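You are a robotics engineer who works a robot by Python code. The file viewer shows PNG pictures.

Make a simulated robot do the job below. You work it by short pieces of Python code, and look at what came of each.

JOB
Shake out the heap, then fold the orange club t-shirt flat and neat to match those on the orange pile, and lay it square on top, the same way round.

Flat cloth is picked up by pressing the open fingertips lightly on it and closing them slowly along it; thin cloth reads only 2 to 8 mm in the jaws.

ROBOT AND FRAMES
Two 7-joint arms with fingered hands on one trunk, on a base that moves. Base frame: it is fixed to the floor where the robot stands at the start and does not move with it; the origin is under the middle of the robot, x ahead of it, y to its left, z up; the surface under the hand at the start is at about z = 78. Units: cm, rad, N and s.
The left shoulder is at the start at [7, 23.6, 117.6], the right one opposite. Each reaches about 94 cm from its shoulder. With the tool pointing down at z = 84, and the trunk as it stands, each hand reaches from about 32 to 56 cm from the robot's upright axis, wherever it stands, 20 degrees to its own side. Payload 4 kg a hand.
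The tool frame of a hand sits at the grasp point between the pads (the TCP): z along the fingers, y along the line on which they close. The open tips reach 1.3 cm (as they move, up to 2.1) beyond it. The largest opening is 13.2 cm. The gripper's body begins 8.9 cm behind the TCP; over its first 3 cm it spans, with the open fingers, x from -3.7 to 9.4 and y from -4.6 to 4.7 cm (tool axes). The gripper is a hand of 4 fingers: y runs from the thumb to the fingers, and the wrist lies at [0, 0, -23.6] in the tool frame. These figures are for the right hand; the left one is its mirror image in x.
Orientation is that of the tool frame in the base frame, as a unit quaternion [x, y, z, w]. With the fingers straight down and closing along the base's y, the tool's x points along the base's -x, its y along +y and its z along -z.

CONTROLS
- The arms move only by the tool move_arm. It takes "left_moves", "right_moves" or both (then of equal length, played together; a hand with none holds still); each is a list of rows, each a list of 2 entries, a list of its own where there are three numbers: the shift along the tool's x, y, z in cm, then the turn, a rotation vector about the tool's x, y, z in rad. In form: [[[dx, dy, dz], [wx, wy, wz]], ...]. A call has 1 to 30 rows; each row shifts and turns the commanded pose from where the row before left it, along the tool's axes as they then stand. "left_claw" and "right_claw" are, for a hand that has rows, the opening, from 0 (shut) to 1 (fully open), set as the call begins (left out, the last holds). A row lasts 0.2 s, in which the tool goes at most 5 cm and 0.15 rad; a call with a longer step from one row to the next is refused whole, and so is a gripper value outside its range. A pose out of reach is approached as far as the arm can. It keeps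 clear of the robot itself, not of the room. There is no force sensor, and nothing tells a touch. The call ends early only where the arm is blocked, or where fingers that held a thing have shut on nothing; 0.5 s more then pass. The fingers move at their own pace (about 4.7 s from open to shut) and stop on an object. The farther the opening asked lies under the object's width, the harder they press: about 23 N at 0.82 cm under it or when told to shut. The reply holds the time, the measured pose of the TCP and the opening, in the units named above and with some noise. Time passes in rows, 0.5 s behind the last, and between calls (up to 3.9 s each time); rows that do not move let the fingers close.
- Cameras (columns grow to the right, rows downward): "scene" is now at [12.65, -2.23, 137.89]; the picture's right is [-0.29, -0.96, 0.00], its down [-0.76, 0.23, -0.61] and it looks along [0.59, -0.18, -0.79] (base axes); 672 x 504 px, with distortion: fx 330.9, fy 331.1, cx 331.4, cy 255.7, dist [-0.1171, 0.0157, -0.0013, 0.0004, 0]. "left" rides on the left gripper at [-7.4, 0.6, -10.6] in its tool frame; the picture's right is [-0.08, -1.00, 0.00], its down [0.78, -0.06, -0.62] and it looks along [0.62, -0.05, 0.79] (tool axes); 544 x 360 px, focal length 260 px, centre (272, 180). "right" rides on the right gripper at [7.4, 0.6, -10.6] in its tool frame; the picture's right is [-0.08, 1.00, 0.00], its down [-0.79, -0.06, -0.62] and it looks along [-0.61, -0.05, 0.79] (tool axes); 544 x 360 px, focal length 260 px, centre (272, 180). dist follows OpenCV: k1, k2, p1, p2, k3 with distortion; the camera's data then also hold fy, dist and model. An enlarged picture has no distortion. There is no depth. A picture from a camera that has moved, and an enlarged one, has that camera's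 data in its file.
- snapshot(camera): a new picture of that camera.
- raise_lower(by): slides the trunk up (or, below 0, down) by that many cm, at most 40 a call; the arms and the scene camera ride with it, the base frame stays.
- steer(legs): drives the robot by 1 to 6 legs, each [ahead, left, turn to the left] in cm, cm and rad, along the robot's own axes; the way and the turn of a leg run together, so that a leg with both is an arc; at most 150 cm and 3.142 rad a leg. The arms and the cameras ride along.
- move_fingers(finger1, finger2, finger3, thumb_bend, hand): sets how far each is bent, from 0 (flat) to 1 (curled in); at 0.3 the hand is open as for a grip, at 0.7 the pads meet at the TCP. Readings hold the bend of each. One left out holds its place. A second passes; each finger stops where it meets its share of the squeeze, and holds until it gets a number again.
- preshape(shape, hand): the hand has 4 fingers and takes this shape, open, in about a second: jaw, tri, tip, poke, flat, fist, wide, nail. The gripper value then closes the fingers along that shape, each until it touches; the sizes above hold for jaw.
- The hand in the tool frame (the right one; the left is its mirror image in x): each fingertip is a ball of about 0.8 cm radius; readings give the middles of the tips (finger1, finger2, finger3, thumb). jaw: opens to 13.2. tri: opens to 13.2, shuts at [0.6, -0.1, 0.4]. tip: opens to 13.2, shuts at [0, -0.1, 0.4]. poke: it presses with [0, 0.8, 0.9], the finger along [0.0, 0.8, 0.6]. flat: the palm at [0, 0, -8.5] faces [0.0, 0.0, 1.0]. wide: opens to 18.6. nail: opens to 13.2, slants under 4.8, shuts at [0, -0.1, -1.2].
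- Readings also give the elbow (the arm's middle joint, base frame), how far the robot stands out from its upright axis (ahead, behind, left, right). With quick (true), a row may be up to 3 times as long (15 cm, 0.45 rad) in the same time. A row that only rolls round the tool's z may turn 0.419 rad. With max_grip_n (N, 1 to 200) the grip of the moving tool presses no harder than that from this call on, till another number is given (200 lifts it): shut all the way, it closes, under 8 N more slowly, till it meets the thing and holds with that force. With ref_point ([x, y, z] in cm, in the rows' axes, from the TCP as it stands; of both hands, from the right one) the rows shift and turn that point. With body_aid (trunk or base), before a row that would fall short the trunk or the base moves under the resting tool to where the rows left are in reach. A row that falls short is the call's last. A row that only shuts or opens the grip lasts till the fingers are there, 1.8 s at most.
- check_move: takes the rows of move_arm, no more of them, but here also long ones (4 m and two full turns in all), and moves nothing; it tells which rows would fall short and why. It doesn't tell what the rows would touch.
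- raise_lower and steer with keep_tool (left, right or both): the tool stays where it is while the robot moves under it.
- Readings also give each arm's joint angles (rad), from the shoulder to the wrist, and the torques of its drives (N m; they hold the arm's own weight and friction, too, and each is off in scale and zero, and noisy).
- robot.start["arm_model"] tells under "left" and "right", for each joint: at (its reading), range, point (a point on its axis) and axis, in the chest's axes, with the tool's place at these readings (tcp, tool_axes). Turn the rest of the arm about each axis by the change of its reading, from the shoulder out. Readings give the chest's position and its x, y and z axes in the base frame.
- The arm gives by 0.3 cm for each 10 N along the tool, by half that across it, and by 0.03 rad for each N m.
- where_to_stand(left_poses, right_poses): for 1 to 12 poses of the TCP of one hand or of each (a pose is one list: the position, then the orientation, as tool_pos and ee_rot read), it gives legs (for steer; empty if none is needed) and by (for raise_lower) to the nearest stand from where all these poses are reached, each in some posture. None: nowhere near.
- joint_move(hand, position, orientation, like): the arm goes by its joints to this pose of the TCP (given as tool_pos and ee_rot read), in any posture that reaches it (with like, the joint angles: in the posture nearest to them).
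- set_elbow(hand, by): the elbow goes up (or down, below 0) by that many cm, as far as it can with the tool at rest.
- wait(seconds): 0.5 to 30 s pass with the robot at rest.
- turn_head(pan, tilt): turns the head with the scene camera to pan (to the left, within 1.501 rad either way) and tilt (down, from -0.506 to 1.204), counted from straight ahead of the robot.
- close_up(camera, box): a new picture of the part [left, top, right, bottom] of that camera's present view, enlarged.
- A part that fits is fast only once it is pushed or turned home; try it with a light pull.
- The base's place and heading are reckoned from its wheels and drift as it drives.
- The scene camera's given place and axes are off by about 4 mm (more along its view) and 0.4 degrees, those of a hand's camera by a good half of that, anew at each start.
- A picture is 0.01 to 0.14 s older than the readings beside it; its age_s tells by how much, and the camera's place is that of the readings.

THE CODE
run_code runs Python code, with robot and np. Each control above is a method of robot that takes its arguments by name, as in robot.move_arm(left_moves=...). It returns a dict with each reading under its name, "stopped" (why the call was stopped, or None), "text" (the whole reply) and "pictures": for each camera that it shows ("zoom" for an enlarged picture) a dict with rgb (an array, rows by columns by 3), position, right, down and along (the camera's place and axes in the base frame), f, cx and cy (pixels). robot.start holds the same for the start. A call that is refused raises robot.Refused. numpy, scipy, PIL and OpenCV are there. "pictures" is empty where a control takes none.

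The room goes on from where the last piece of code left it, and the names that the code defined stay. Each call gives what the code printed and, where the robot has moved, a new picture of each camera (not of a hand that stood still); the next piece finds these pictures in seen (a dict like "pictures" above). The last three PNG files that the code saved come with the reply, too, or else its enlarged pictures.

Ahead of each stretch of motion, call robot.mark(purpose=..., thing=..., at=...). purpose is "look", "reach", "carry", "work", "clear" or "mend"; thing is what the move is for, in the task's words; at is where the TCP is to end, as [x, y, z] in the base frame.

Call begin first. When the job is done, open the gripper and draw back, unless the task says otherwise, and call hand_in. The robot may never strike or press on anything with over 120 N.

Request:
begin()

```text
The code runs in /workdir/runs/start0.
time: 0.0
left_tool_pos: [38.72, 14.04, 105.95]
left_ee_rot: [-0.003, 1.0, -0.002, 0.004]
left_grip_width: 13.19
left_shape: jaw
left_bend: [0.3, 0.3, 0.3, 0.3]
left_fingertips: [[-2.33, 7.37, 0.45], [-0.02, 7.41, 0.51], [2.25, 7.44, 0.58], [-0.01, -7.62, 0.46]]
left_joint angles: [2.513, 0.607, -1.974, 2.255, -1.21, 0.681, -1.518]
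left_joint torques: [12.84, -1.7, 5.57, -4.38, 0.02, -0.07, 0.11]
left_elbow: [25.71, 41.0, 141.3]
right_tool_pos: [43.81, -21.57, 103.44]
right_ee_rot: [0.002, 1.0, -0.002, 0.002]
right_grip_width: 13.19
right_shape: jaw
right_bend: [0.3, 0.3, 0.3, 0.3]
right_fingertips: [[2.25, 7.42, 0.46], [-0.01, 7.41, 0.48], [-2.29, 7.48, 0.5], [0.0, -7.43, 0.37]]
right_joint angles: [2.489, 0.717, -2.157, 2.142, -1.278, 0.583, 1.314]
right_joint torques: [11.59, -4.0, 7.3, -4.29, -0.05, 0.1, -0.22]
right_elbow: [25.29, -44.4, 138.79]
trunk travel left (down, up): [-65.6, 28.4]
robot x, y, heading: [0.01, -0.23, -0.0]
stands out: [49.0, 29.0, 49.0, 52.0]
chest position: [0.34, -0.04, 117.61]
chest axes: [[1.0, 0.0, -0.0029], [0.0, 1.0, 0.0002], [0.0029, -0.0002, 1.0]]
head pan, tilt: [-0.295, 0.909]
at 0 s; pictures: scene, right, left
```

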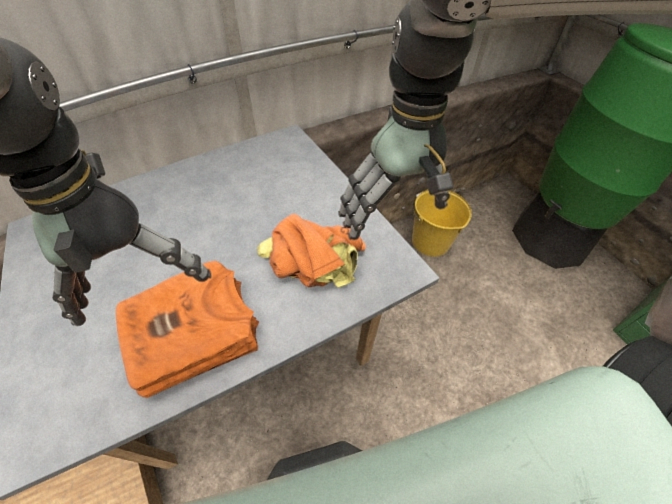

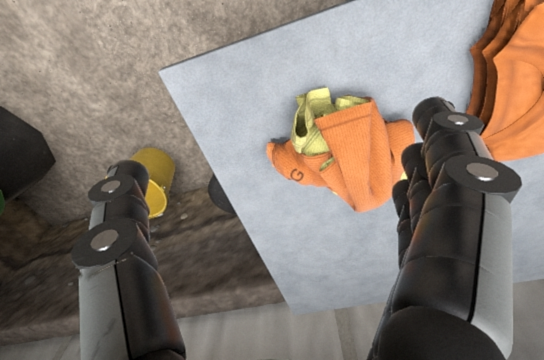

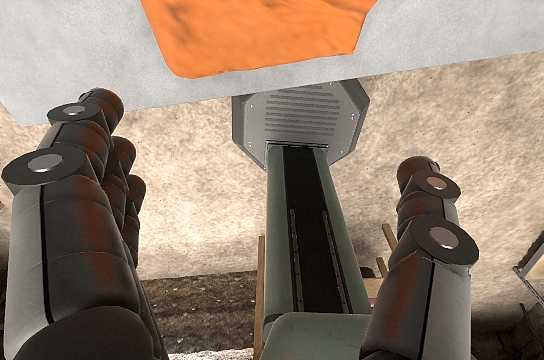

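```python
import numpy as np, cv2, json
from PIL import Image
print(robot.start.keys())
for k,v in robot.start.items():
    if k not in('pictures','text'): print(k, v)
print({k:{kk:(vv if kk!='rgb' else vv.shape) for kk,vv in v.items()} for k,v in robot.start['pictures'].items()})
r=robot.close_up(camera='scene', box=[90,240,290,410])
Image.fromarray(r['pictures']['zoom']['rgb']).save('z1.png')
print({kk:(vv if kk!='rgb' else vv.shape) for kk,vv in r['pictures']['zoom'].items()})
r=robot.close_up(camera='scene', box=[240,190,390,310])
Image.fromarray(r['pictures']['zoom']['rgb']).save('z2.png')
r=robot.close_up(camera='right', box=[250,70,430,220])
Image.fromarray(r['pictures']['zoom']['rgb']).save('z3.png')
```

```text
dict_keys(['stopped', 'text', 'time', 'left_tool_pos', 'left_ee_rot', 'left_grip_width', 'left_shape', 'left_bend', 'left_fingertips', 'left_joint angles', 'left_joint torques', 'left_elbow', 'right_tool_pos', 'right_ee_rot', 'right_grip_width', 'right_shape', 'right_bend', 'right_fingertips', 'right_joint angles', 'right_joint torques', 'right_elbow', 'trunk travel left (down, up)', 'robot x, y, heading', 'stands out', 'chest position', 'chest axes', 'head pan, tilt', 'pictures', 'arm_model'])
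stopped None
time 0.0
left_tool_pos [38.72, 14.04, 105.95]
left_ee_rot [-0.003, 1.0, -0.002, 0.004]
left_grip_width 13.19
left_shape jaw
left_bend [0.3, 0.3, 0.3, 0.3]
left_fingertips [[-2.33, 7.37, 0.45], [-0.02, 7.41, 0.51], [2.25, 7.44, 0.58], [-0.01, -7.62, 0.46]]
left_joint angles [2.513, 0.607, -1.974, 2.255, -1.21, 0.681, -1.518]
left_joint torques [12.84, -1.7, 5.57, -4.38, 0.02, -0.07, 0.11]
left_elbow [25.71, 41.0, 141.3]
right_tool_pos [43.81, -21.57, 103.44]
right_ee_rot [0.002, 1.0, -0.002, 0.002]
right_grip_width 13.19
right_shape jaw
right_bend [0.3, 0.3, 0.3, 0.3]
right_fingertips [[2.25, 7.42, 0.46], [-0.01, 7.41, 0.48], [-2.29, 7.48, 0.5], [0.0, -7.43, 0.37]]
right_joint angles [2.489, 0.717, -2.157, 2.142, -1.278, 0.583, 1.314]
right_joint torques [11.59, -4.0, 7.3, -4.29, -0.05, 0.1, -0.22]
right_elbow [25.29, -44.4, 138.79]
trunk travel left (down, up) [-65.6, 28.4]
robot x, y, heading [0.01, -0.23, -0.0]
stands out [49.0, 29.0, 49.0, 52.0]
chest position [0.34, -0.04, 117.61]
chest axes [[1.0, 0.0, -0.0029], [0.0, 1.0, 0.0002], [0.0029, -0.0002, 1.0]]
head pan, tilt [-0.295, 0.909]
arm_model {'left': {'at': [2.51258, 0.6079, -1.97379, 2.25497, -1.21004, 0.6812, -1.51826], 'range': [[-1.15192, 2.96706], [-0.40143, 2.56563], [-2.56563, 2.56563], [0.03491, 2.51327], [-1.46608, 1.46608], [-2.00713, 2.00713], [-3.00197, 3.00197]], 'point': [[6.66, 16.25, 0.04], [6.66, 23.58, 0.04], [11.67, 29.53, 6.97], [25.33, 41.05, 23.76], [32.81, 14.43, 18.25], [37.82, 14.17, 12.21], [37.89, 14.15, 6.71]], 'axis': [[0.0, -1.0, 0.0002], [-0.8103, 0.0001, 0.586], [-0.481, -0.5713, -0.665], [0.6142, 0.3218, -0.7206], [-0.7682, 0.0345, -0.6393], [0.0476, 0.9989, -0.0033], [-0.0122, 0.0038, 0.9999]], 'slides': [False, False, False, False, False, False, False], 'tcp': [38.11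, 14.08, -11.42], 'tool_axes': [[-0.9999, -0.005, -0.0121], [-0.0049, 1.0, -0.0039], [0.0122, -0.0038, -0.9999]]}, 'right': {'at': [2.48954, 0.71716, -2.15793, 2.14187, -1.2781, 0.58294, 1.31388], 'range': [[-1.15192, 2.96706], [-0.40143, 2.56563], [-2.56563, 2.56563], [0.03491, 2.51327], [-1.46608, 1.46608], [-2.00713, 2.00713], [-3.00197, 3.00197]], 'point': [[6.66, -16.2, 0.05], [6.66, -23.53, 0.05], [11.41, -30.37, 6.31], [24.91, -44.38, 21.23], [38.72, -20.31, 16.27], [42.97, -21.45, 9.76], [43.02, -21.47, 4.26]], 'axis': [[0.0, -1.0, 0.0002], [0.7966, -0.0001, -0.6045], [0.4556, -0.6571, 0.6006], [-0.4431, 0.4177, 0.7932], [0.8007, -0.2136, 0.5598], [0.2582, 0.9661, -0.0007], [0.0106, -0.0036, -0.9999]], 'slides': [False, False, False, False, False, False, False], 'tcp': [43.22, -21.53, -13.87], 'tool_axes': [[-0.9999, 0.0041, -0.0106], [0.0042, 1.0, -0.0035], [0.0106, -0.0036, -0.9999]]}}
{'scene': {'position': array([ 12.65,  -2.23, 137.89]), 'right': array([-2.901e-01, -9.570e-01,  6.000e-04]), 'down': array([-0.7573,  0.2292, -0.6116]), 'along': array([ 0.5851, -0.1779, -0.7912]), 'f': 330.9, 'cx': 331.4, 'cy': 255.7, 'fy': 331.1, 'dist': array([-0.1171,  0.0157, -0.0013,  0.0004,  0.    ]), 'model': 'radial', 'age_s': 0.107, 'rgb': (504, 672, 3)}, 'right': {'position': array([ 36.43, -20.98, 113.99]), 'right': array([ 0.0804,  0.9968, -0.0041]), 'down': array([ 0.7812, -0.0605,  0.6213]), 'along': array([ 0.619 , -0.0532, -0.7836]), 'f': 259.9, 'cx': 272.0, 'cy': 180.0, 'age_s': 0.098, 'rgb': (360, 544, 3)}, 'left': {'position': array([ 45.99,  14.68, 116.53]), 'right': array([ 0.0834, -0.9965,  0.0053]), 'down': array([-0.7889, -0.0627,  0.6113]), 'along': array([-0.6089, -0.0552, -0.7914]), 'f': 259.9, 'cx': 272.0, 'cy': 180.0, 'age_s': 0.118, 'rgb': (360, 544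, 3)}}
{'position': array([ 12.65,  -2.23, 137.89]), 'right': array([-2.901e-01, -9.570e-01,  6.000e-04]), 'down': array([-0.7573,  0.2292, -0.6116]), 'along': array([ 0.5851, -0.1779, -0.7912]), 'f': 891.9, 'cx': 752.1, 'cy': 44.3, 'age_s': 0.107, 'rgb': (506, 672, 3)}
at 0 s; pictures: z1.png, z2.png, z3.png
```

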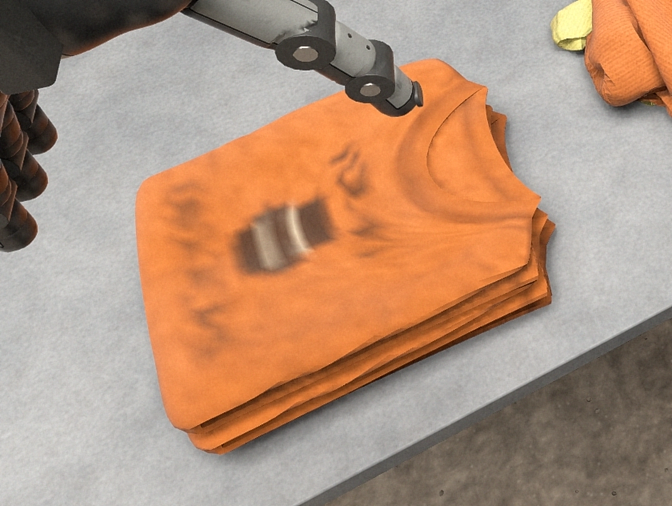

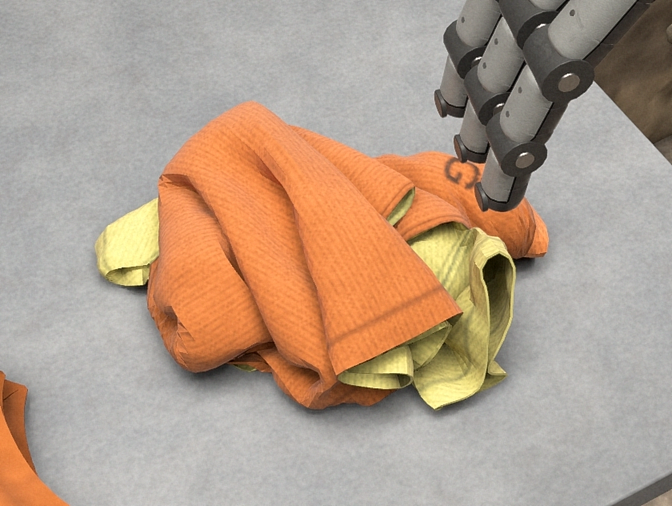

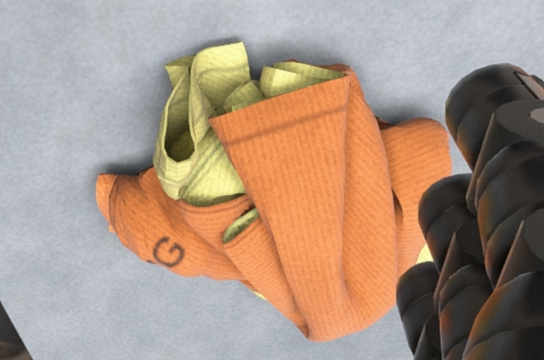

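```python
def undist_ray(pic,u,v):
    fx=pic['f']; fy=pic.get('fy',fx)
    if 'dist' in pic and pic['dist'] is not None:
        K=np.array([[fx,0,pic['cx']],[0,fy,pic['cy']],[0,0,1]],float)
        p=cv2.undistortPointsIter(np.array([[[u,v]]],float),K,np.array(pic['dist'],float),None,None,(cv2.TERM_CRITERIA_COUNT|cv2.TERM_CRITERIA_EPS,50,1e-9))[0,0]
    else:
        p=np.array([(u-pic['cx'])/fx,(v-pic['cy'])/fy])
    d=np.array(pic['along'])+p[0]*np.array(pic['right'])+p[1]*np.array(pic['down'])
    return np.array(pic['position'],float),d/np.linalg.norm(d)
def px2w(pic,u,v,z=78.0):
    o,d=undist_ray(pic,u,v); t=(z-o[2])/d[2]; return o+t*d
def w2px(pic,P):
    P=np.atleast_2d(np.array(P,float))-np.array(pic['position'])
    x=P@np.array(pic['right']); y=P@np.array(pic['down']); z=P@np.array(pic['along'])
    x=x/z;y=y/z
    if 'dist' in pic and pic['dist'] is not None:
        k1,k2,p1,p2,k3=pic['dist']; r2=x*x+y*y; s=1+k1*r2+k2*r2**2+k3*r2**3
        x,y=x*s+2*p1*x*y+p2*(r2+2*x*x), y*s+p1*(r2+2*y*y)+2*p2*x*y
    return np.stack([pic['cx']+pic['f']*x,pic['cy']+pic.get('fy',pic['f'])*y],1)
def tri(obs):
    A=np.zeros((3,3));b=np.zeros(3);rs=[]
    for pic,u,v in obs:
        o,d=undist_ray(pic,u,v);M=np.eye(3)-np.outer(d,d);A+=M;b+=M@o;rs.append((o,M))
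    P=np.linalg.solve(A,b)
    return P,[float(np.linalg.norm(M@(P-o))) for o,M in rs]
np.set_printoptions(precision=2,suppress=True,linewidth=150)
S0=robot.start['pictures']
sc=S0['scene']
for n,(u,v) in dict(NR=(438,278),FR=(298,126),FL=(8,223),nearL=(0,497),near2=(200,404)).items(): print(n,px2w(sc,u,v))
print('right cam', px2w(S0['right'],159,69), px2w(S0['right'],292,312))
print(tri([(sc,438,278),(S0['right'],159,69)]), tri([(sc,298,126),(S0['right'],292,312)]))
for n,(u,v) in dict(a=(116,305),b=(133,388),c=(254,338),d=(226,265)).items(): print(n,px2w(sc,u,v,81))
print('heap',px2w(sc,310,250,81))
r=robot.close_up(camera='scene', box=[290,215,380,295])
Image.fromarray(r['pictures']['zoom']['rgb']).save('z1.png')
r=robot.close_up(camera='right', box=[275,80,385,170])
Image.fromarray(r['pictures']['zoom']['rgb']).save('z2.png')
r=robot.close_up(camera='right', box=[430,0,544,170])
Image.fromarray(r['pictures']['zoom']['rgb']).save('z3.png')
```

```text
NR [ 44.2  -36.35  78.  ]
FR [112.99 -20.92  78.  ]
FL [94.72 69.19 78.  ]
nearL [24.17 51.94 78.  ]
near2 [32.09 15.98 78.  ]
right cam [ 45.04 -36.82  78.  ] [114.96 -21.53  78.  ]
(array([ 45.76, -38.09,  75.01]), [0.03796258062991568, 0.03796258062992537]) (array([113.25, -21.23,  78.33]), [0.5069094717975684, 0.5069094717975887])
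a [55.24 30.96 81.  ]
b [36.77 26.64 81.  ]
c [40.49  4.22 81.  ]
d [58.86  7.43 81.  ]
heap [ 57.6  -10.97  81.  ]
at 0 s; pictures: z1.png, z2.png, z3.png
```

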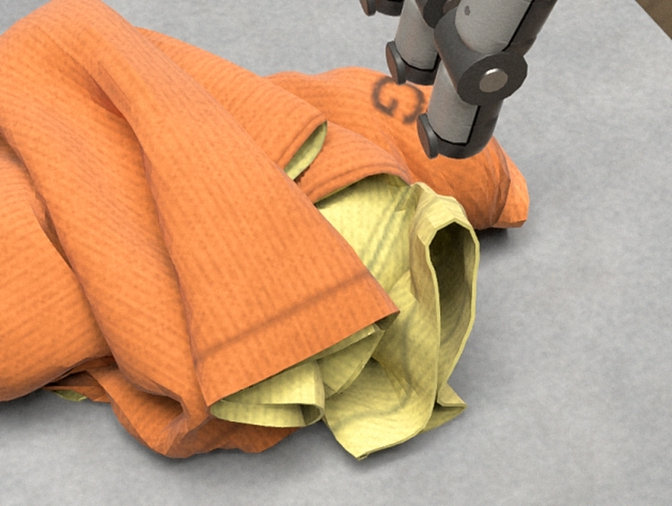

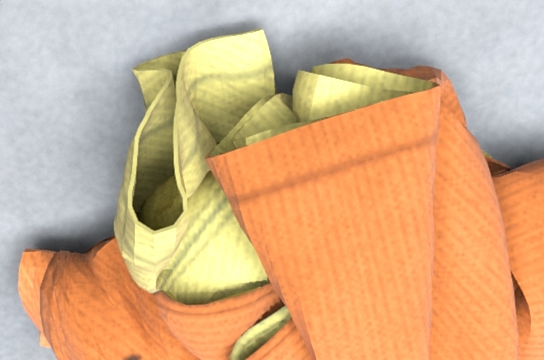

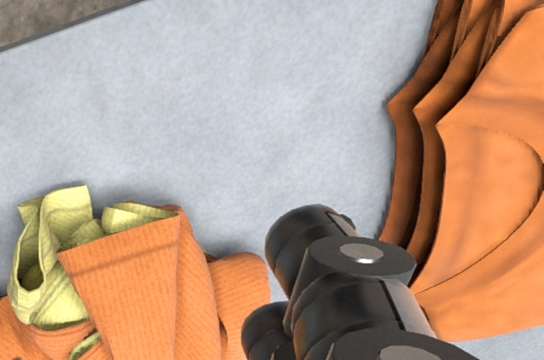

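```python
robot.mark(purpose="look", thing="table and orange pile", at=[38.7,14.0,106.0])
r=robot.turn_head(pan=0.25, tilt=0.85)
print(r['text'])
S1=r['pictures']
```

```text
time: 1.4
left_tool_pos: [38.74, 14.04, 105.99]
left_ee_rot: [-0.003, 1.0, -0.002, 0.002]
left_grip_width: 13.19
left_shape: jaw
left_bend: [0.3, 0.3, 0.3, 0.3]
left_fingertips: [[-2.33, 7.37, 0.45], [-0.02, 7.41, 0.51], [2.25, 7.44, 0.58], [-0.01, -7.62, 0.46]]
left_joint angles: [2.513, 0.607, -1.974, 2.253, -1.211, 0.682, -1.52]
left_joint torques: [13.06, -1.68, 5.53, -4.71, 0.05, -0.06, 0.11]
left_elbow: [25.71, 41.0, 141.3]
right_tool_pos: [43.83, -21.56, 103.46]
right_ee_rot: [0.002, 1.0, -0.002, 0.002]
right_grip_width: 13.19
right_shape: jaw
right_bend: [0.3, 0.3, 0.3, 0.3]
right_fingertips: [[2.25, 7.42, 0.46], [-0.01, 7.41, 0.48], [-2.29, 7.48, 0.5], [0.0, -7.43, 0.37]]
right_joint angles: [2.489, 0.716, -2.157, 2.14, -1.279, 0.585, 1.312]
right_joint torques: [11.86, -3.69, 7.52, -3.95, -0.11, 0.12, -0.21]
right_elbow: [25.29, -44.4, 138.79]
trunk travel left (down, up): [-65.6, 28.4]
robot x, y, heading: [0.01, -0.23, -0.0]
stands out: [49.0, 29.0, 49.0, 52.0]
chest position: [0.34, -0.04, 117.61]
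chest axes: [[1.0, 0.0, -0.0029], [0.0, 1.0, 0.0002], [0.0029, -0.0002, 1.0]]
head pan, tilt: [0.248, 0.852]
at 1 s; pictures: scene
```

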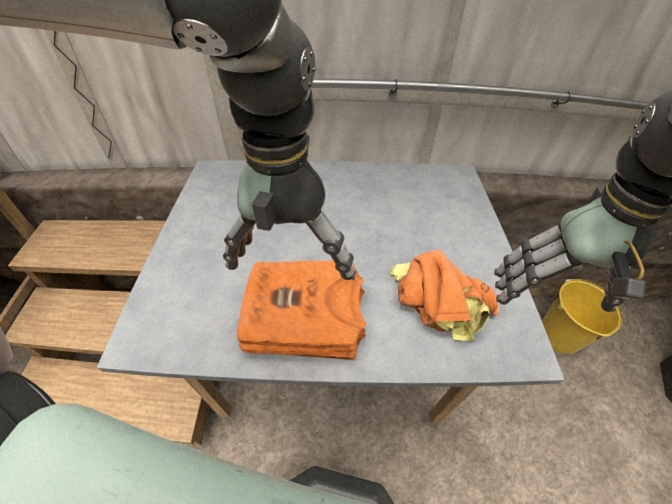

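```python
s1=S1['scene']
print({k:v for k,v in s1.items() if k!='rgb'})
C={}
for n,(u,v) in dict(NL=(98,367),NR=(563,379),FL=(198,160),FR=(474,165)).items(): C[n]=px2w(s1,u,v); print(n,C[n])
print(np.linalg.norm(C['NL']-C['NR']),np.linalg.norm(C['FL']-C['FR']),np.linalg.norm(C['NL']-C['FL']),np.linalg.norm(C['NR']-C['FR']))
d=C['NL']-C['NR']; print(np.degrees(np.arctan2(-d[0],d[1])))
def zoom(cam,box,fn=None):
    r=robot.close_up(camera=cam, box=box); p=r['pictures']['zoom']
    if fn: Image.fromarray(p['rgb']).save(fn)
    return p
Zp=zoom('scene',[225,245,385,365],'z1.png')
Zh=zoom('scene',[380,240,520,350],'z2.png')
Zl=zoom('left',[130,0,400,110],'z3.png')
```

```text
Traceback (most recent call last):
  File "code4", line 2, in <module>
    s1=S1['scene']
       ~~^^^^^^^^^
KeyError: 'scene'
at 1 s; pictures: none, as the robot has not moved
```

```python
s1=seen['scene']
print({k:v for k,v in s1.items() if k!='rgb'})
C={}
for n,(u,v) in dict(NL=(98,367),NR=(563,379),FL=(198,160),FR=(474,165)).items(): C[n]=px2w(s1,u,v); print(n,C[n])
print(np.linalg.norm(C['NL']-C['NR']),np.linalg.norm(C['FL']-C['FR']),np.linalg.norm(C['NL']-C['FL']),np.linalg.norm(C['NR']-C['FR']))
d=C['NL']-C['NR']; print(np.degrees(np.arctan2(-d[0],d[1])))
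def zoom(cam,box,fn=None):
    r=robot.close_up(camera=cam, box=box); p=r['pictures']['zoom']
    if fn: Image.fromarray(p['rgb']).save(fn)
    return p
Zp=zoom('scene',[225,245,385,365],'z1.png')
Zh=zoom('scene',[380,240,520,350],'z2.png')
Zl=zoom('left',[130,0,400,110],'z3.png')
```

```text
{'position': array([ 13.05,   1.91, 138.34]), 'right': array([ 0.25, -0.97, -0.  ]), 'down': array([-0.73, -0.18, -0.66]), 'along': array([ 0.64,  0.16, -0.75]), 'f': 330.9, 'cx': 331.4, 'cy': 255.7, 'fy': 331.1, 'dist': array([-0.12,  0.02, -0.  ,  0.  ,  0.  ]), 'model': 'radial', 'age_s': 0.101}
NL [24.09 52.71 78.  ]
NR [ 44.22 -36.43  78.  ]
FL [94.36 68.91 78.  ]
FR [114.05 -21.03  78.  ]
91.38795688263285 92.07417919315 72.11831819716792 71.50235234069157
12.72772053249855
at 1 s; pictures: z1.png, z2.png, z3.png
```

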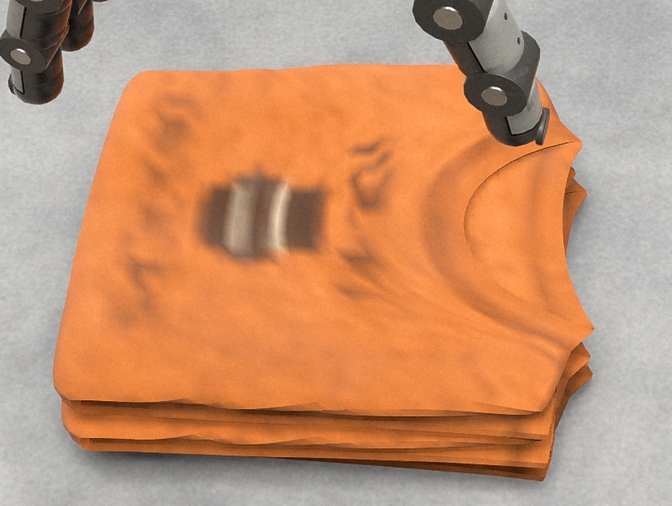

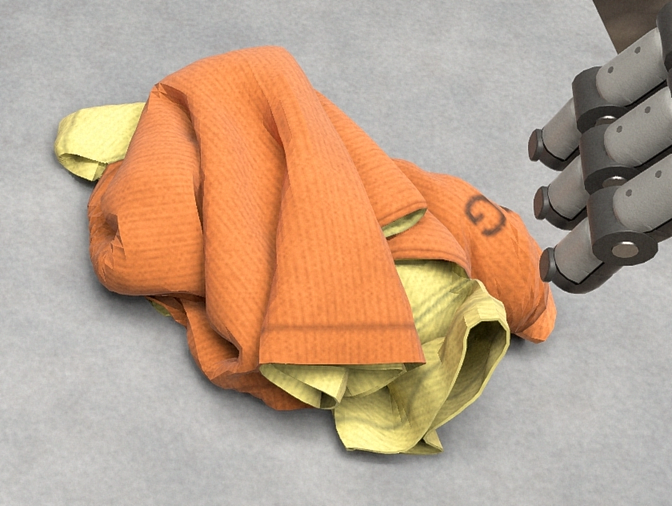

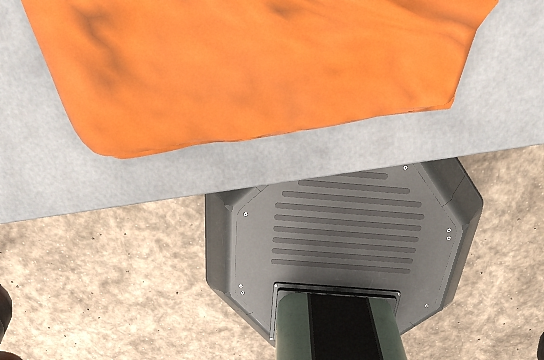

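```python
Zh1=zoom('scene',[430,275,505,345],'z1.png')
Zh2=zoom('scene',[385,245,465,325],'z2.png')
Zh3=zoom('right',[255,120,395,220],'z3.png')
# pile corner triangulation: scene zoom with left zoom
print('near-right top corner',tri([(Zp,541,412),(Zl,452,107)]))
print('collar near',tri([(Zp,594,329),(Zl,499,2)]))
print('near-left top corner',tri([(Zp,66,398),(Zl,105,155)]))
```

```text
near-right top corner (array([39.95,  4.49, 83.5 ]), [0.14173954013900045, 0.14173954013900092])
collar near (array([45.06,  3.05, 82.48]), [0.09749807067457013, 0.09749807067455818])
near-left top corner (array([35.53, 24.9 , 83.23]), [0.07708802728460744, 0.07708802728460533])
at 1 s; pictures: z1.png, z2.png, z3.png
```

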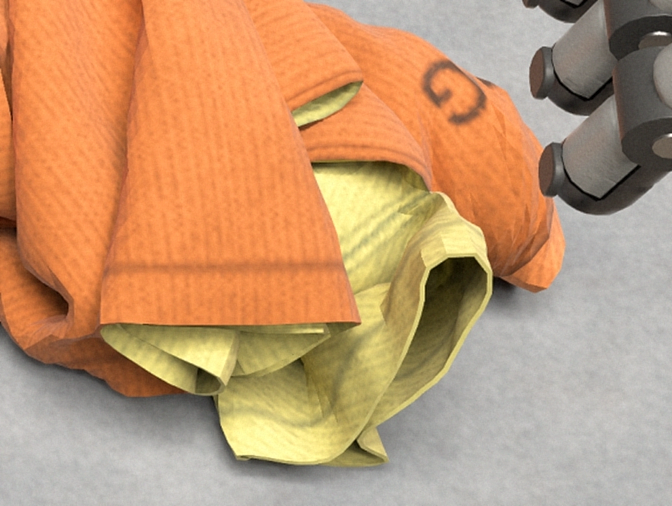

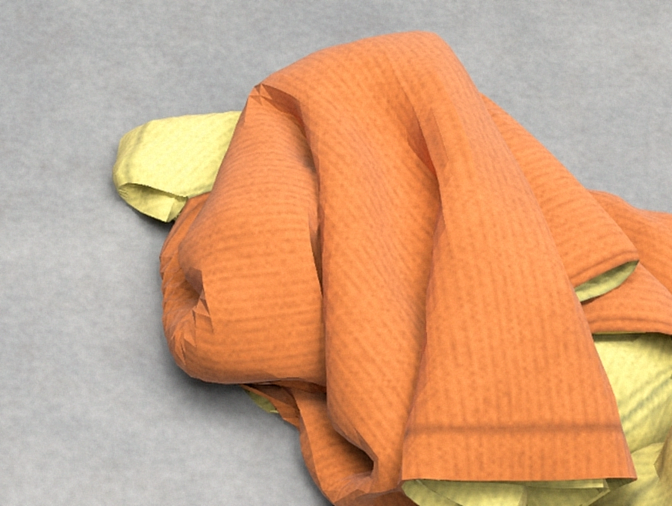

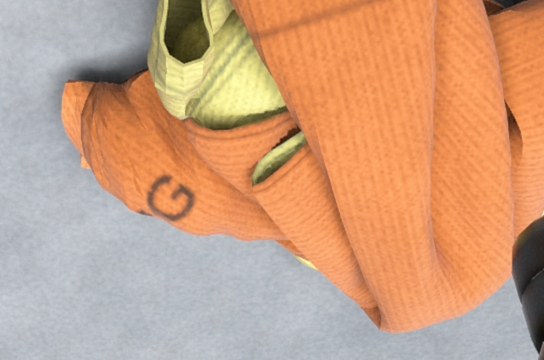

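```python
from scipy.spatial.transform import Rotation as Rot, Slerp
from scipy.optimize import least_squares
TH=np.radians(12.7); O=np.array([44.2,-36.4,0.]); 
RT=Rot.from_euler('z',TH).as_matrix()
def T2B(p): return O+RT@np.array(p,float)
def B2T(p): return (np.array(p,float)-O)@RT
def px2t(pic,u,v,z=78.): return B2T(px2w(pic,u,v,z))
print('pile top',[px2t(Zp,*p,83.3) for p in [(60,395),(135,72),(541,412),(540,80),(594,329),(582,145)]])
print('bucket',px2t(sc,430,255,0),px2t(sc,442,210,26),'barrel',px2t(sc,520,240,0))
print('legs foot',px2t(s1,436,420,0),px2t(s1,224,415,0), px2t(sc,363,362,0))
print('steps',px2t(s1,195,442,18),px2t(s1,200,442,0))
AM=robot.start['arm_model']
def fk(h,q,full=False):
    m=AM[h]; R=np.eye(3); t=np.zeros(3); pts=[]
    for i in range(7):
        a=np.array(m['axis'][i]); a=a/np.linalg.norm(a); p=np.array(m['point'][i])
        pts.append(R@p+t)
        Ri=Rot.from_rotvec(a*(q[i]-m['at'][i])).as_matrix()
        t=R@(p-Ri@p)+t; R=R@Ri
    P=R@np.array(m['tcp'])+t; Rt=R@np.array(m['tool_axes']).T
    return (P,Rt,pts) if full else (P,Rt)
def ik(h,P,R,q0=None,tries=1,margin=0.05):
    m=AM[h]; rg=np.array(m['range']); lo=rg[:,0]+margin; hi=rg[:,1]-margin; best=None
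    rng=np.random.default_rng(0)
    for k in range(tries):
        qs=np.clip(np.array(m['at'] if q0 is None else q0,float),lo+1e-3,hi-1e-3) if k==0 else rng.uniform(lo,hi)
        def f(q):
            p,r=fk(h,q); return np.r_[p-P,30*Rot.from_matrix(r@R.T).as_rotvec(),0.02*(q-qs)]
        s=least_squares(f,qs,bounds=(lo,hi),max_nfev=60)
        e=np.linalg.norm(s.fun[:6])
        if best is None or e<best[0]: best=(e,s.x)
        if e<0.1: break
    return best
def toolR(z,y):
    z=np.array(z,float);z/=np.linalg.norm(z);y=np.array(y,float);y=y-z*(y@z);y/=np.linalg.norm(y)
    return np.stack([np.cross(y,z),y,z],1)
import time;t0=time.time()
for dz in (-10,0,10):
  for tilt in (0,30,50):
    row=[]
    for x in (20,30,40,50,60,70,80,90):
        a=np.radians(tilt); R=toolR([np.sin(a),0,-np.cos(a)],[0,1,0])
        e,q=ik('right',np.array([x,-18,79-117.6-dz]),R)
        row.append(e)
    print(dz,tilt,np.array(row))
print(time.time()-t0)
```

```text
pile top [array([ 5.13, 62.06, 83.3 ]), array([23.64, 62.07, 83.3 ]), array([ 4.89, 40.95, 83.3 ]), array([23.65, 40.66, 83.3 ]), array([ 9.01, 38.47, 83.3 ]), array([19.44, 38.62, 83.3 ])]
bucket [ 43.87 -58.34   0.  ] [ 49.8  -63.12  26.  ] barrel [  26.16 -111.38    0.  ]
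legs foot [12.71  3.55  0.  ] [12.34 88.56  0.  ] [12.88  4.17  0.  ]
steps [-1.78 90.97 18.  ] [ 1.4  95.97  0.  ]
-10 0 [10.67  3.36  0.    0.    0.    0.    5.49 12.45]
-10 30 [16.75 11.91  4.44  0.    0.    0.    0.    2.38]
-10 50 [20.73 14.28  7.5   0.    0.    0.    0.    0.  ]
0 0 [ 6.79  0.38  0.    0.    0.    0.    5.81 12.98]
0 30 [11.18  6.35  0.05  0.    0.    0.    0.    3.6 ]
0 50 [8.79 3.94 0.24 0.   0.   0.   0.   0.  ]
10 0 [ 0.    0.    0.    0.    0.    0.34  7.3  14.6 ]
10 30 [0.   0.   0.   0.   0.   0.   0.   6.16]
10 50 [4.36 0.   0.   0.   0.   0.   0.   2.73]
2.880268096923828
at 1 s; pictures: none, as the robot has not moved
```

```python
Zr=zoom('right',[250,70,430,220],'z3.png')
Zh=zoom('scene',[380,240,520,350],'z2.png')
for n,a,b in [('hem corner R',(425,363),(208,119)),('hem corner L',(260,363),(350,75)),('G',(485,215),(168,252)),('tip right',(545,342),(98,176)),('collar',(427,208),(223,242)),('yellow corner',(346,449),(243,41)),('stitch R',(416,329),(220,146))]:
    P,e=tri([(Zh,*a),(Zr,*b)]); print(n,P,B2T(P),np.round(e,2))
```

```text
hem corner R [ 51.65 -16.98  81.66] [11.54 17.31 81.66] [0.44 0.44]
hem corner L [49.43 -9.76 82.33] [10.96 24.83 82.33] [0.44 0.44]
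G [ 59.2  -19.41  83.56] [18.37 13.28 83.56] [0.49 0.49]
tip right [ 56.61 -23.65  78.29] [14.91  9.71 78.29] [0.55 0.55]
collar [ 57.72 -16.32  84.97] [17.6  16.61 84.97] [0.43 0.43]
yellow corner [ 48.81 -14.61  77.8 ] [ 9.29 20.24 77.8 ] [0.47 0.47]
stitch R [ 52.85 -16.39  82.48] [12.84 17.62 82.48] [0.5 0.5]
at 1 s; pictures: z3.png, z2.png
```

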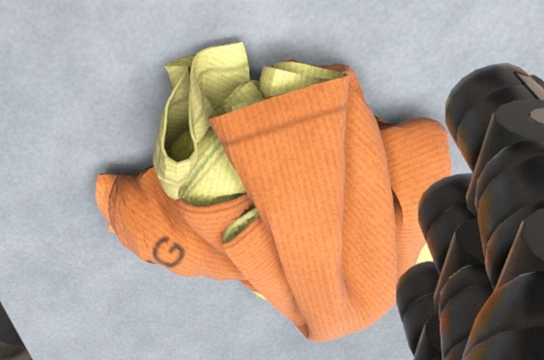

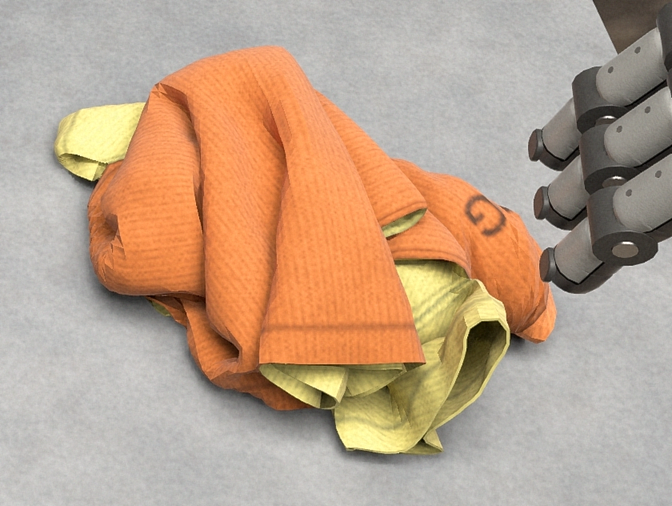

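```python
from scipy.interpolate import PchipInterpolator, CubicSpline
LAST=dict(robot.start); CMD={}
def meas(h,r=None):
    r=r or LAST
    return B2T(r[h+'_tool_pos']), RT.T@Rot.from_quat(r[h+'_ee_rot']).as_matrix()
def sync():
    for h in('left','right'): CMD[h]=meas(h)
LAST.update({k:v for k,v in r.items() if k!='pictures'}) 
sync()
def upd(r):
    LAST.update({k:v for k,v in r.items() if k!='pictures'}); return r
def Rd(yaw=0,tilt=0,tdir=0):
    """table frame: tool down, tool y at (+v turned by yaw deg); then z leaned by tilt deg toward direction tdir (0=+u, 90=+v)"""
    R=Rot.from_euler('z',yaw,degrees=True).as_matrix()@np.diag([-1.,1,-1])
    a=np.radians(tdir); ax=np.array([np.sin(a),-np.cos(a),0])
    return Rot.from_rotvec(ax*np.radians(tilt)).as_matrix()@R
def dense(start,wps,N=400,smooth=True):
    Ps=np.array([start[0]]+[np.array(w[0],float) for w in wps]); Rs=[start[1]]
    for w in wps: Rs.append(Rs[-1] if w[1] is None else w[1])
    return Ps,Rs
def plan(tg,v=4.0,w=0.12,n=None,ease=True,smooth=True):
    """tg: {hand:[(pos,R),...]} same count of waypoints; returns {hand:[(p,R)...]} per row"""
    D={h:dense(CMD[h],tg[h]) for h in tg}
    K=len(next(iter(tg.values())))
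    seg=np.zeros(K)
    for h,(Ps,Rs) in D.items():
        for i in range(K):
            seg[i]=max(seg[i],np.linalg.norm(Ps[i+1]-Ps[i])/v,Rot.from_matrix(Rs[i].T@Rs[i+1]).magnitude()/w,1e-3)
    t=np.r_[0,np.cumsum(seg)]
    nn=n or int(np.ceil(t[-1]*(1.0 if not ease else 1.0)+(2 if ease else 0)))
    while True:
        if ease and nn>=4:
            sp=np.ones(nn); sp[0]=sp[-1]=0.35; sp[1]=sp[-2]=0.75
        else: sp=np.ones(nn)
        s=np.cumsum(sp)/sp.sum()*t[-1]; s[-1]=t[-1]
        out={}
        for h,(Ps,Rs) in D.items():
            f=PchipInterpolator(t,Ps,axis=0) if (smooth and K>1) else (lambda x,Ps=Ps: np.stack([np.interp(x,t,Ps[:,j]) for j in range(3)],1))
            sl=Slerp(t,Rot.from_matrix(np.array(Rs)))
            out[h]=list(zip(f(s),sl(s).as_matrix()))
        ok=True
        for h in out:
            rw=np.array(torows(CMD[h],out[h]))
            if np.linalg.norm(rw[:,0],axis=1).max()>4.95 or np.linalg.norm(rw[:,1],axis=1).max()>0.148: ok=False
        if ok: return out
        nn+=1
def torows(start,poses):
    p,R=start; rows=[]
    for p2,R2 in poses:
        rows.append([list(map(float,R.T@(p2-p))),list(map(float,Rot.from_matrix(R.T@R2).as_rotvec()))]); p,R=p2,R2
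    return rows
def status():
    for h in('left','right'):
        p,R=meas(h); print(h,'T',p,'err',p-CMD[h][0],'ang %.3f'%Rot.from_matrix(R.T@CMD[h][1]).magnitude(),'grip',LAST[h+'_grip_width'],'q',LAST[h+'_joint angles'])
    print('t',LAST['time'],'chest',B2T(LAST['chest position']),'stopped',LAST['stopped'])
def run(P,claw={},**kw):
    n=len(next(iter(P.values()))); r=None
    nch=int(np.ceil(n/30)); sz=int(np.ceil(n/nch))
    for i in range(0,n,sz):
        a={}
        for h in P:
            a[h+'_moves']=torows(CMD[h],P[h][i:i+sz])
            if h in claw and i==0: a[h+'_claw']=float(claw[h])
        r=upd(robot.move_arm(**a,**kw))
        for h in P: CMD[h]=P[h][i:i+sz][-1]
        bad=r['stopped'] or any(np.linalg.norm(meas(h)[0]-CMD[h][0])>1.5 for h in P)
        if bad:
            print('!!',r['text']); 
            for h in P: CMD[h]=meas(h)
            raise RuntimeError('move stopped')
    return r
def chk(P):
    n=len(next(iter(P.values()))); st=max(1,int(np.ceil(n/30)))
    a={h+'_moves':torows(CMD[h],P[h][::-1][::st][::-1]) for h in P}
    r=robot.check_move(**a); t=r['text']; return t
def go(tg,claw={},v=4.0,w=0.12,n=None,ease=True,smooth=True,**kw):
    P=plan(tg,v,w,n,ease,smooth); return run(P,claw,**kw)
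def hold(hs,n=1): return {h:[CMD[h]]*n for h in hs}
def mark(p,thing,at): robot.mark(purpose=p,thing=thing,at=[float(x) for x in T2B(at)])
status()
P=plan({'right':[([13.8,20.5,92],Rd(0))]},v=3)
print(len(P['right']),chk(P))
```

```text
left T [  5.76  50.41 105.99] err [0. 0. 0.] ang 0.000 grip 13.19 q [2.513, 0.607, -1.974, 2.253, -1.211, 0.682, -1.52]
right T [  2.9   14.56 103.46] err [0. 0. 0.] ang 0.000 grip 13.19 q [2.489, 0.716, -2.157, 2.14, -1.279, 0.585, 1.312]
t 1.4 chest [-34.79  45.11 117.61] stopped None
8 every row is in reach
right fingertips at the last pose, as now bent (base frame): [[49.2, -6.7, 91.6], [51.4, -6.1, 91.6], [53.7, -5.6, 91.6], [54.7, -20.7, 91.7]]
at 1 s; pictures: scene
```

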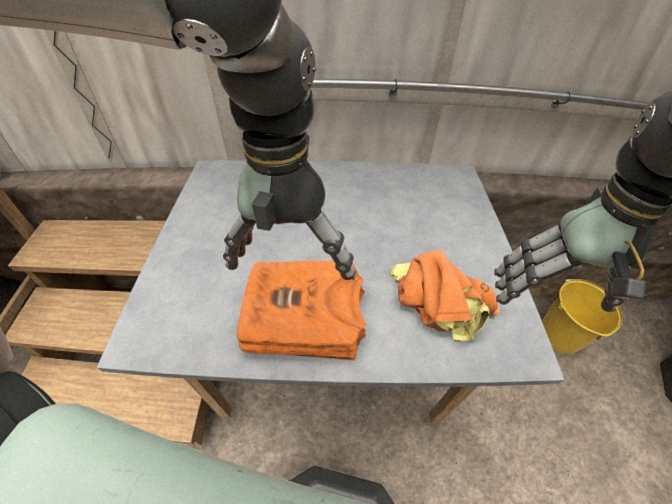

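```python
def basepose():
    x,y,h=LAST['robot x, y, heading']; p=B2T([x,y,0]); return p[0],p[1],np.degrees(h-TH)
def leg_to(u,v,hd):
    x,y,h=LAST['robot x, y, heading']; t=T2B([u,v,0]); d=np.array([t[0]-x,t[1]-y]); dh=TH+np.radians(hd)-h
    a=h+dh/2; s=np.sinc(dh/2/np.pi)
    return [float((d[0]*np.cos(a)+d[1]*np.sin(a))/s),float((-d[0]*np.sin(a)+d[1]*np.cos(a))/s),float(dh)]
mark('reach','heap',[13.8,20.5,83])
lg=leg_to(-25,33,0); print(lg)
upd(robot.steer(legs=[lg])); sync(); print(basepose())
upd(robot.turn_head(pan=-0.05,tilt=0.9)); status()
```

```text
[11.44536479316342, -10.82522790565672, 0.22165681500327983]
(np.float64(-24.687143314199176), np.float64(33.28162488497506), np.float64(0.13425461093044178))
left T [ 13.93  47.1  105.91] err [-0.    0.03  0.  ] ang 0.000 grip 13.19 q [2.512, 0.607, -1.974, 2.255, -1.21, 0.682, -1.518]
right T [ 19.03  11.54 103.47] err [0.01 0.03 0.  ] ang 0.002 grip 13.19 q [2.489, 0.716, -2.157, 2.14, -1.279, 0.585, 1.312]
t 4.6 chest [-24.47  33.08 117.62] stopped None
at 5 s; pictures: scene, right, left
```

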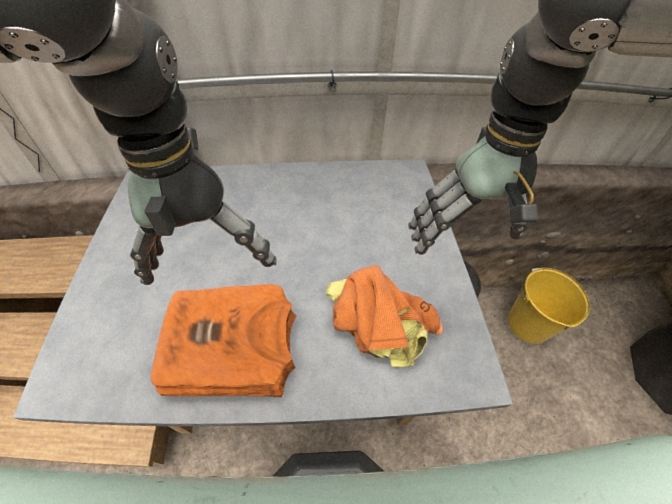

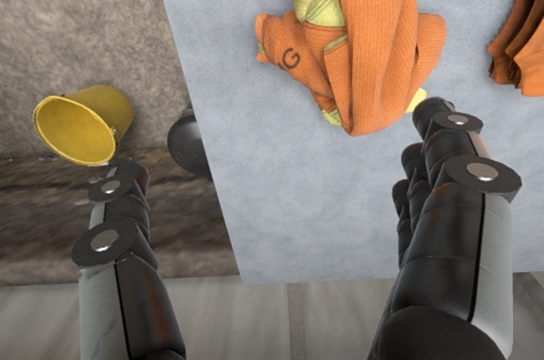

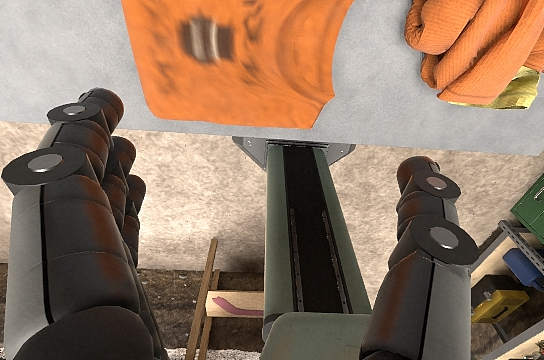

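```python
s2=seen['scene']
print([px2t(s2,*p) for p in [(15,416),(511,403),(425,160)]])
Zp2=zoom('scene',[140,275,310,405],'z1.png')
Zh2=zoom('scene',[320,260,460,370],'z2.png')
Zl2=zoom('left',[390,0,544,120],'z3.png')
def ortho(pic,u0,u1,v0,v1,z=78.3,s=10,fn=None,grid=5):
    us=np.arange(u1,u0,-1/s); vs=np.arange(v1,v0,-1/s)
    U,V=np.meshgrid(us,vs,indexing='ij')
    Pt=np.stack([U.ravel(),V.ravel(),np.full(U.size,z)],1)
    px=w2px(pic,O+Pt@RT.T).astype(np.float32)
    im=cv2.remap(np.ascontiguousarray(pic['rgb']),px[:,0].reshape(U.shape),px[:,1].reshape(U.shape),cv2.INTER_CUBIC)
    if grid:
        ov=im.copy()
        for u in range(int(np.ceil(u0/grid))*grid,int(u1)+1,grid):
            y=int(round((u1-u)*s)); cv2.line(ov,(0,y),(im.shape[1],y),(0,0,255),1); cv2.putText(im,str(u),(2,y-2),0,0.4,(0,0,0),1); cv2.putText(ov,str(u),(2,y-2),0,0.4,(0,0,0),1)
        for v in range(int(np.ceil(v0/grid))*grid,int(v1)+1,grid):
            x=int(round((v1-v)*s)); cv2.line(ov,(x,0),(x,im.shape[0]),(0,0,255),1); cv2.putText(im,str(v),(x+2,12),0,0.4,(0,0,0),1); cv2.putText(ov,str(v),(x+2,12),0,0.4,(0,0,0),1)
        im=cv2.addWeighted(ov,0.25,im,0.75,0)
    if fn: Image.fromarray(im).save(fn)
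    return im
```

```text
[array([ 0.29, 91.35, 78.  ]), array([ 0.32, -0.11, 78.  ]), array([71.39, -0.32, 78.  ])]
at 5 s; pictures: z1.png, z2.png, z3.png
```

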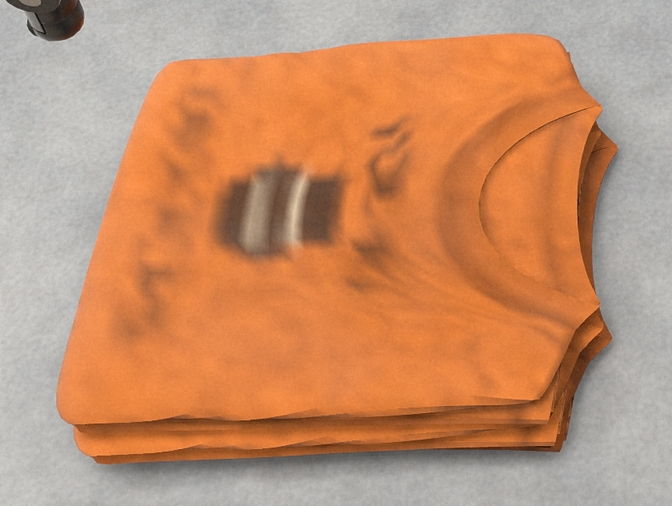

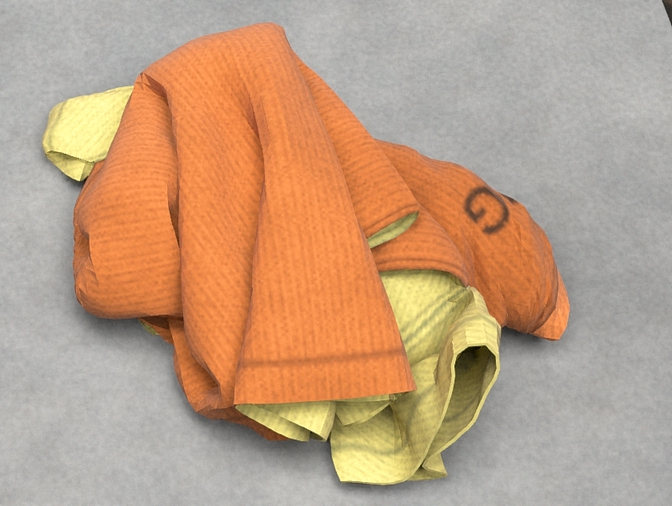

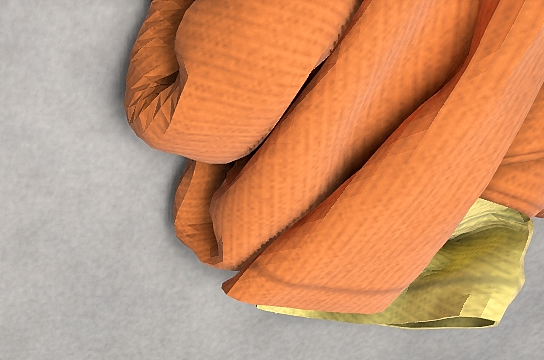

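```python
def triT(obs):
    P,e=tri(obs); return B2T(P),np.round(e,2)
print('flap L',triT([(Zh2,234,403),(Zl2,222,288)]),'flap R',triT([(Zh2,415,390),(Zl2,380,313)]))
print('stitch R',triT([(Zh2,406,353),(Zl2,408,289)]))
print('pile top',[px2t(Zp2,*p,83.3) for p in [(60,415),(168,62),(537,400),(560,37),(600,305),(600,107)]])
mark('reach','heap',[14,21,83.2])
go({'right':[([14.3,20.8,91],Rd(0))]},claw={'right':0.45},v=2.2)
status(); print(LAST['right_fingertips'])
```

```text
flap L (array([10.69, 24.85, 82.44]), array([0.14, 0.14])) flap R (array([10.47, 17.91, 83.32]), array([0.09, 0.09]))
stitch R (array([11.76, 18.09, 84.04]), array([0.18, 0.18]))
pile top [array([ 5.53, 62.16, 83.3 ]), array([23.93, 61.95, 83.3 ]), array([ 5.1 , 41.04, 83.3 ]), array([24.45, 40.86, 83.3 ]), array([ 9.3 , 38.32, 83.3 ]), array([19.95, 38.57, 83.3 ])]
left T [ 13.91  47.13 105.92] err [-0.02  0.07  0.01] ang 0.000 grip 13.19 q [2.513, 0.607, -1.974, 2.255, -1.211, 0.682, -1.518]
right T [14.25 20.76 91.02] err [-0.05 -0.04  0.02] ang 0.007 grip 5.98 q [2.185, 0.497, -2.101, 2.295, -1.066, 0.267, 1.716]
t 7.7 chest [-24.45  33.11 117.59] stopped None
[[2.31, 3.79, 0.56], [0.02, 3.75, 0.54], [-2.26, 3.85, 0.46], [-0.05, -4.0, 0.47]]
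at 8 s; pictures: scene, right
```

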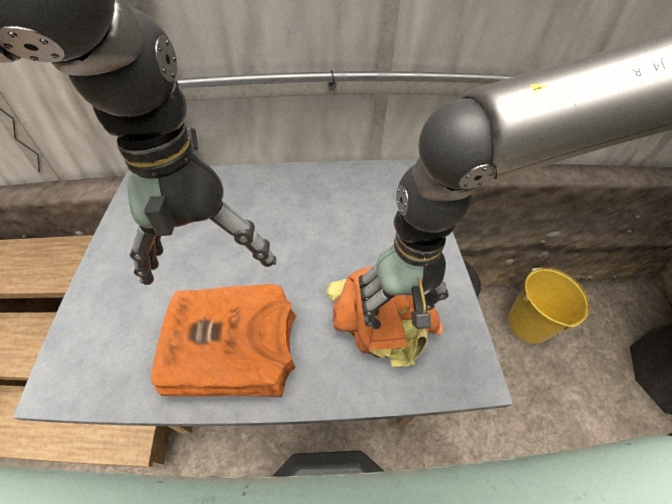

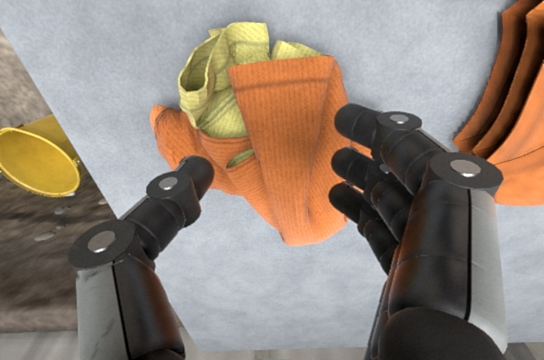

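```python
status()
rr=seen['right']
print('flap R',triT([(Zh2,415,390),(rr,229,67),(Zl2,380,313)]))
print('flap L',triT([(Zh2,234,403),(rr,333,56),(Zl2,222,288)]))
print('collar',triT([(Zh2,419,212),(rr,226,167)]))
Zr3=zoom('right',[150,10,390,250],'z1.png')
```

```text
left T [ 13.91  47.13 105.92] err [-0.02  0.07  0.01] ang 0.000 grip 13.19 q [2.513, 0.607, -1.974, 2.255, -1.211, 0.682, -1.518]
right T [14.25 20.76 91.02] err [-0.05 -0.04  0.02] ang 0.007 grip 5.98 q [2.185, 0.497, -2.101, 2.295, -1.066, 0.267, 1.716]
t 7.7 chest [-24.45  33.11 117.59] stopped None
flap R (array([10.75, 18.06, 83.6 ]), array([0.43, 0.55, 0.14]))
flap L (array([10.9 , 24.96, 82.7 ]), array([0.38, 0.42, 0.08]))
collar (array([13.43, 18.79, 92.04]), array([0.09, 0.09]))
at 8 s; pictures: z1.png
```

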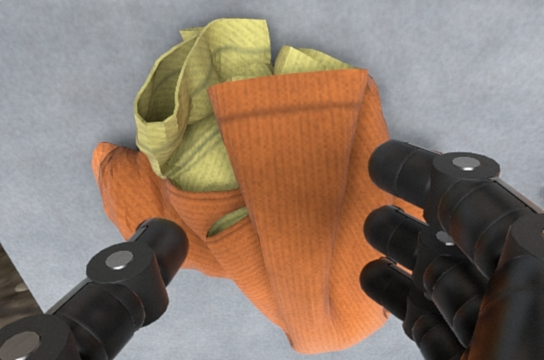

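```python
mark('reach','heap',[13.4,21.4,83.7])
go({'right':[([13.4,21.4,83.7],Rd(0))]},v=2.0)
run(hold(['right'],8),claw={'right':0.0})
status(); print(LAST['right_fingertips'],LAST['right_bend'])
```

```text
left T [ 13.92  47.15 105.92] err [-0.01  0.08  0.01] ang 0.000 grip 13.19 q [2.512, 0.607, -1.974, 2.255, -1.21, 0.682, -1.518]
right T [13.33 21.4  83.79] err [-0.07  0.    0.09] ang 0.007 grip 0.0 q [2.019, 0.429, -2.18, 2.272, -1.009, 0.066, 1.728]
t 13.9 chest [-24.42  33.14 117.62] stopped None
[[2.34, -0.85, 0.03], [0.02, 1.18, 0.77], [-2.27, -0.5, 0.19], [-0.01, -0.98, 0.35]] [0.77, 0.67, 0.75, 0.7]
at 14 s; pictures: scene, right
```

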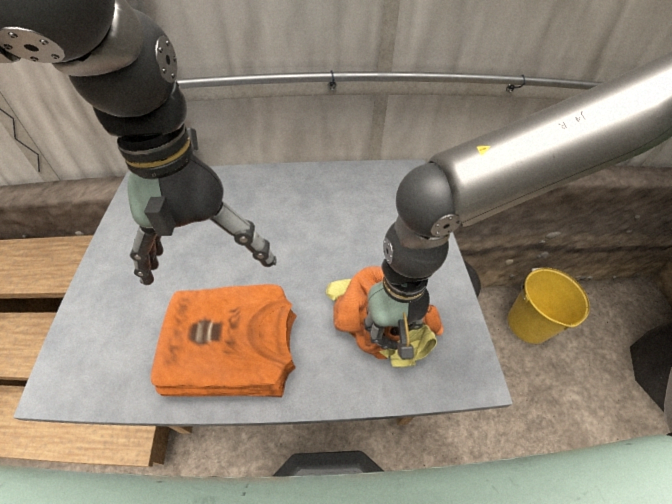

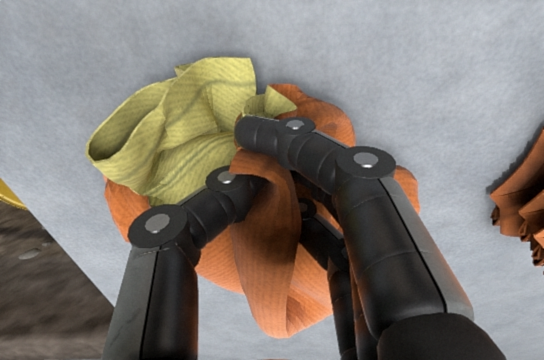

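```python
P=plan({'right':[([17,21.4,98],Rd(0,10)),([24,22,118],Rd(0,40))]},v=3.0)
print(len(P['right']),chk(P))
mark('work','heap',[28,22,138])
run(P)
upd(robot.turn_head(pan=-0.05,tilt=0.7))
status(); print(LAST['right_fingertips'])
```

```text
14 every row is in reach
right fingertips at the last pose, as now bent (base frame): [[61.1, -10.8, 116.6], [62.9, -8.5, 117.4], [64.6, -9.7, 119.4], [63.1, -10.5, 117.7]]
left T [ 13.92  47.14 105.92] err [-0.    0.07  0.01] ang 0.000 grip 13.19 q [2.512, 0.607, -1.974, 2.253, -1.21, 0.681, -1.518]
right T [ 23.91  22.05 118.05] err [-0.09  0.05  0.05] ang 0.002 grip 0.0 q [2.698, 0.531, -1.874, 2.262, -1.276, 0.232, 1.709]
t 18.6 chest [-24.5   33.13 117.64] stopped None
[[2.34, -0.85, 0.03], [0.05, 1.33, 0.89], [-2.29, -0.73, 0.14], [-0.05, -0.54, 0.19]]
at 19 s; pictures: scene, right
```

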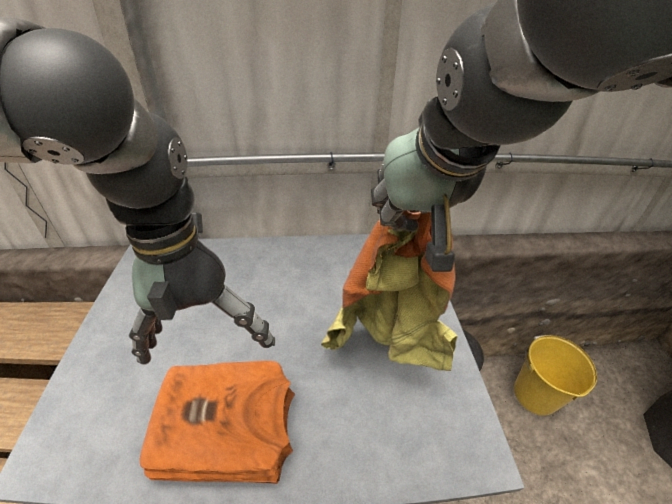

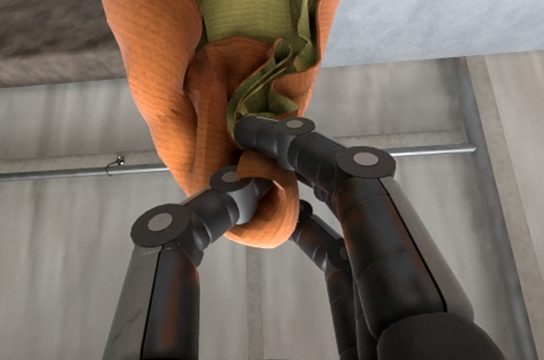

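```python
Za=zoom('scene',[290,190,490,385],'z1.png')
Zb=zoom('right',[150,0,370,170],'z2.png')
Zc=zoom('scene',[340,200,460,320],'z3.png')
```

```text
at 22 s; pictures: z1.png, z2.png, z3.png
```

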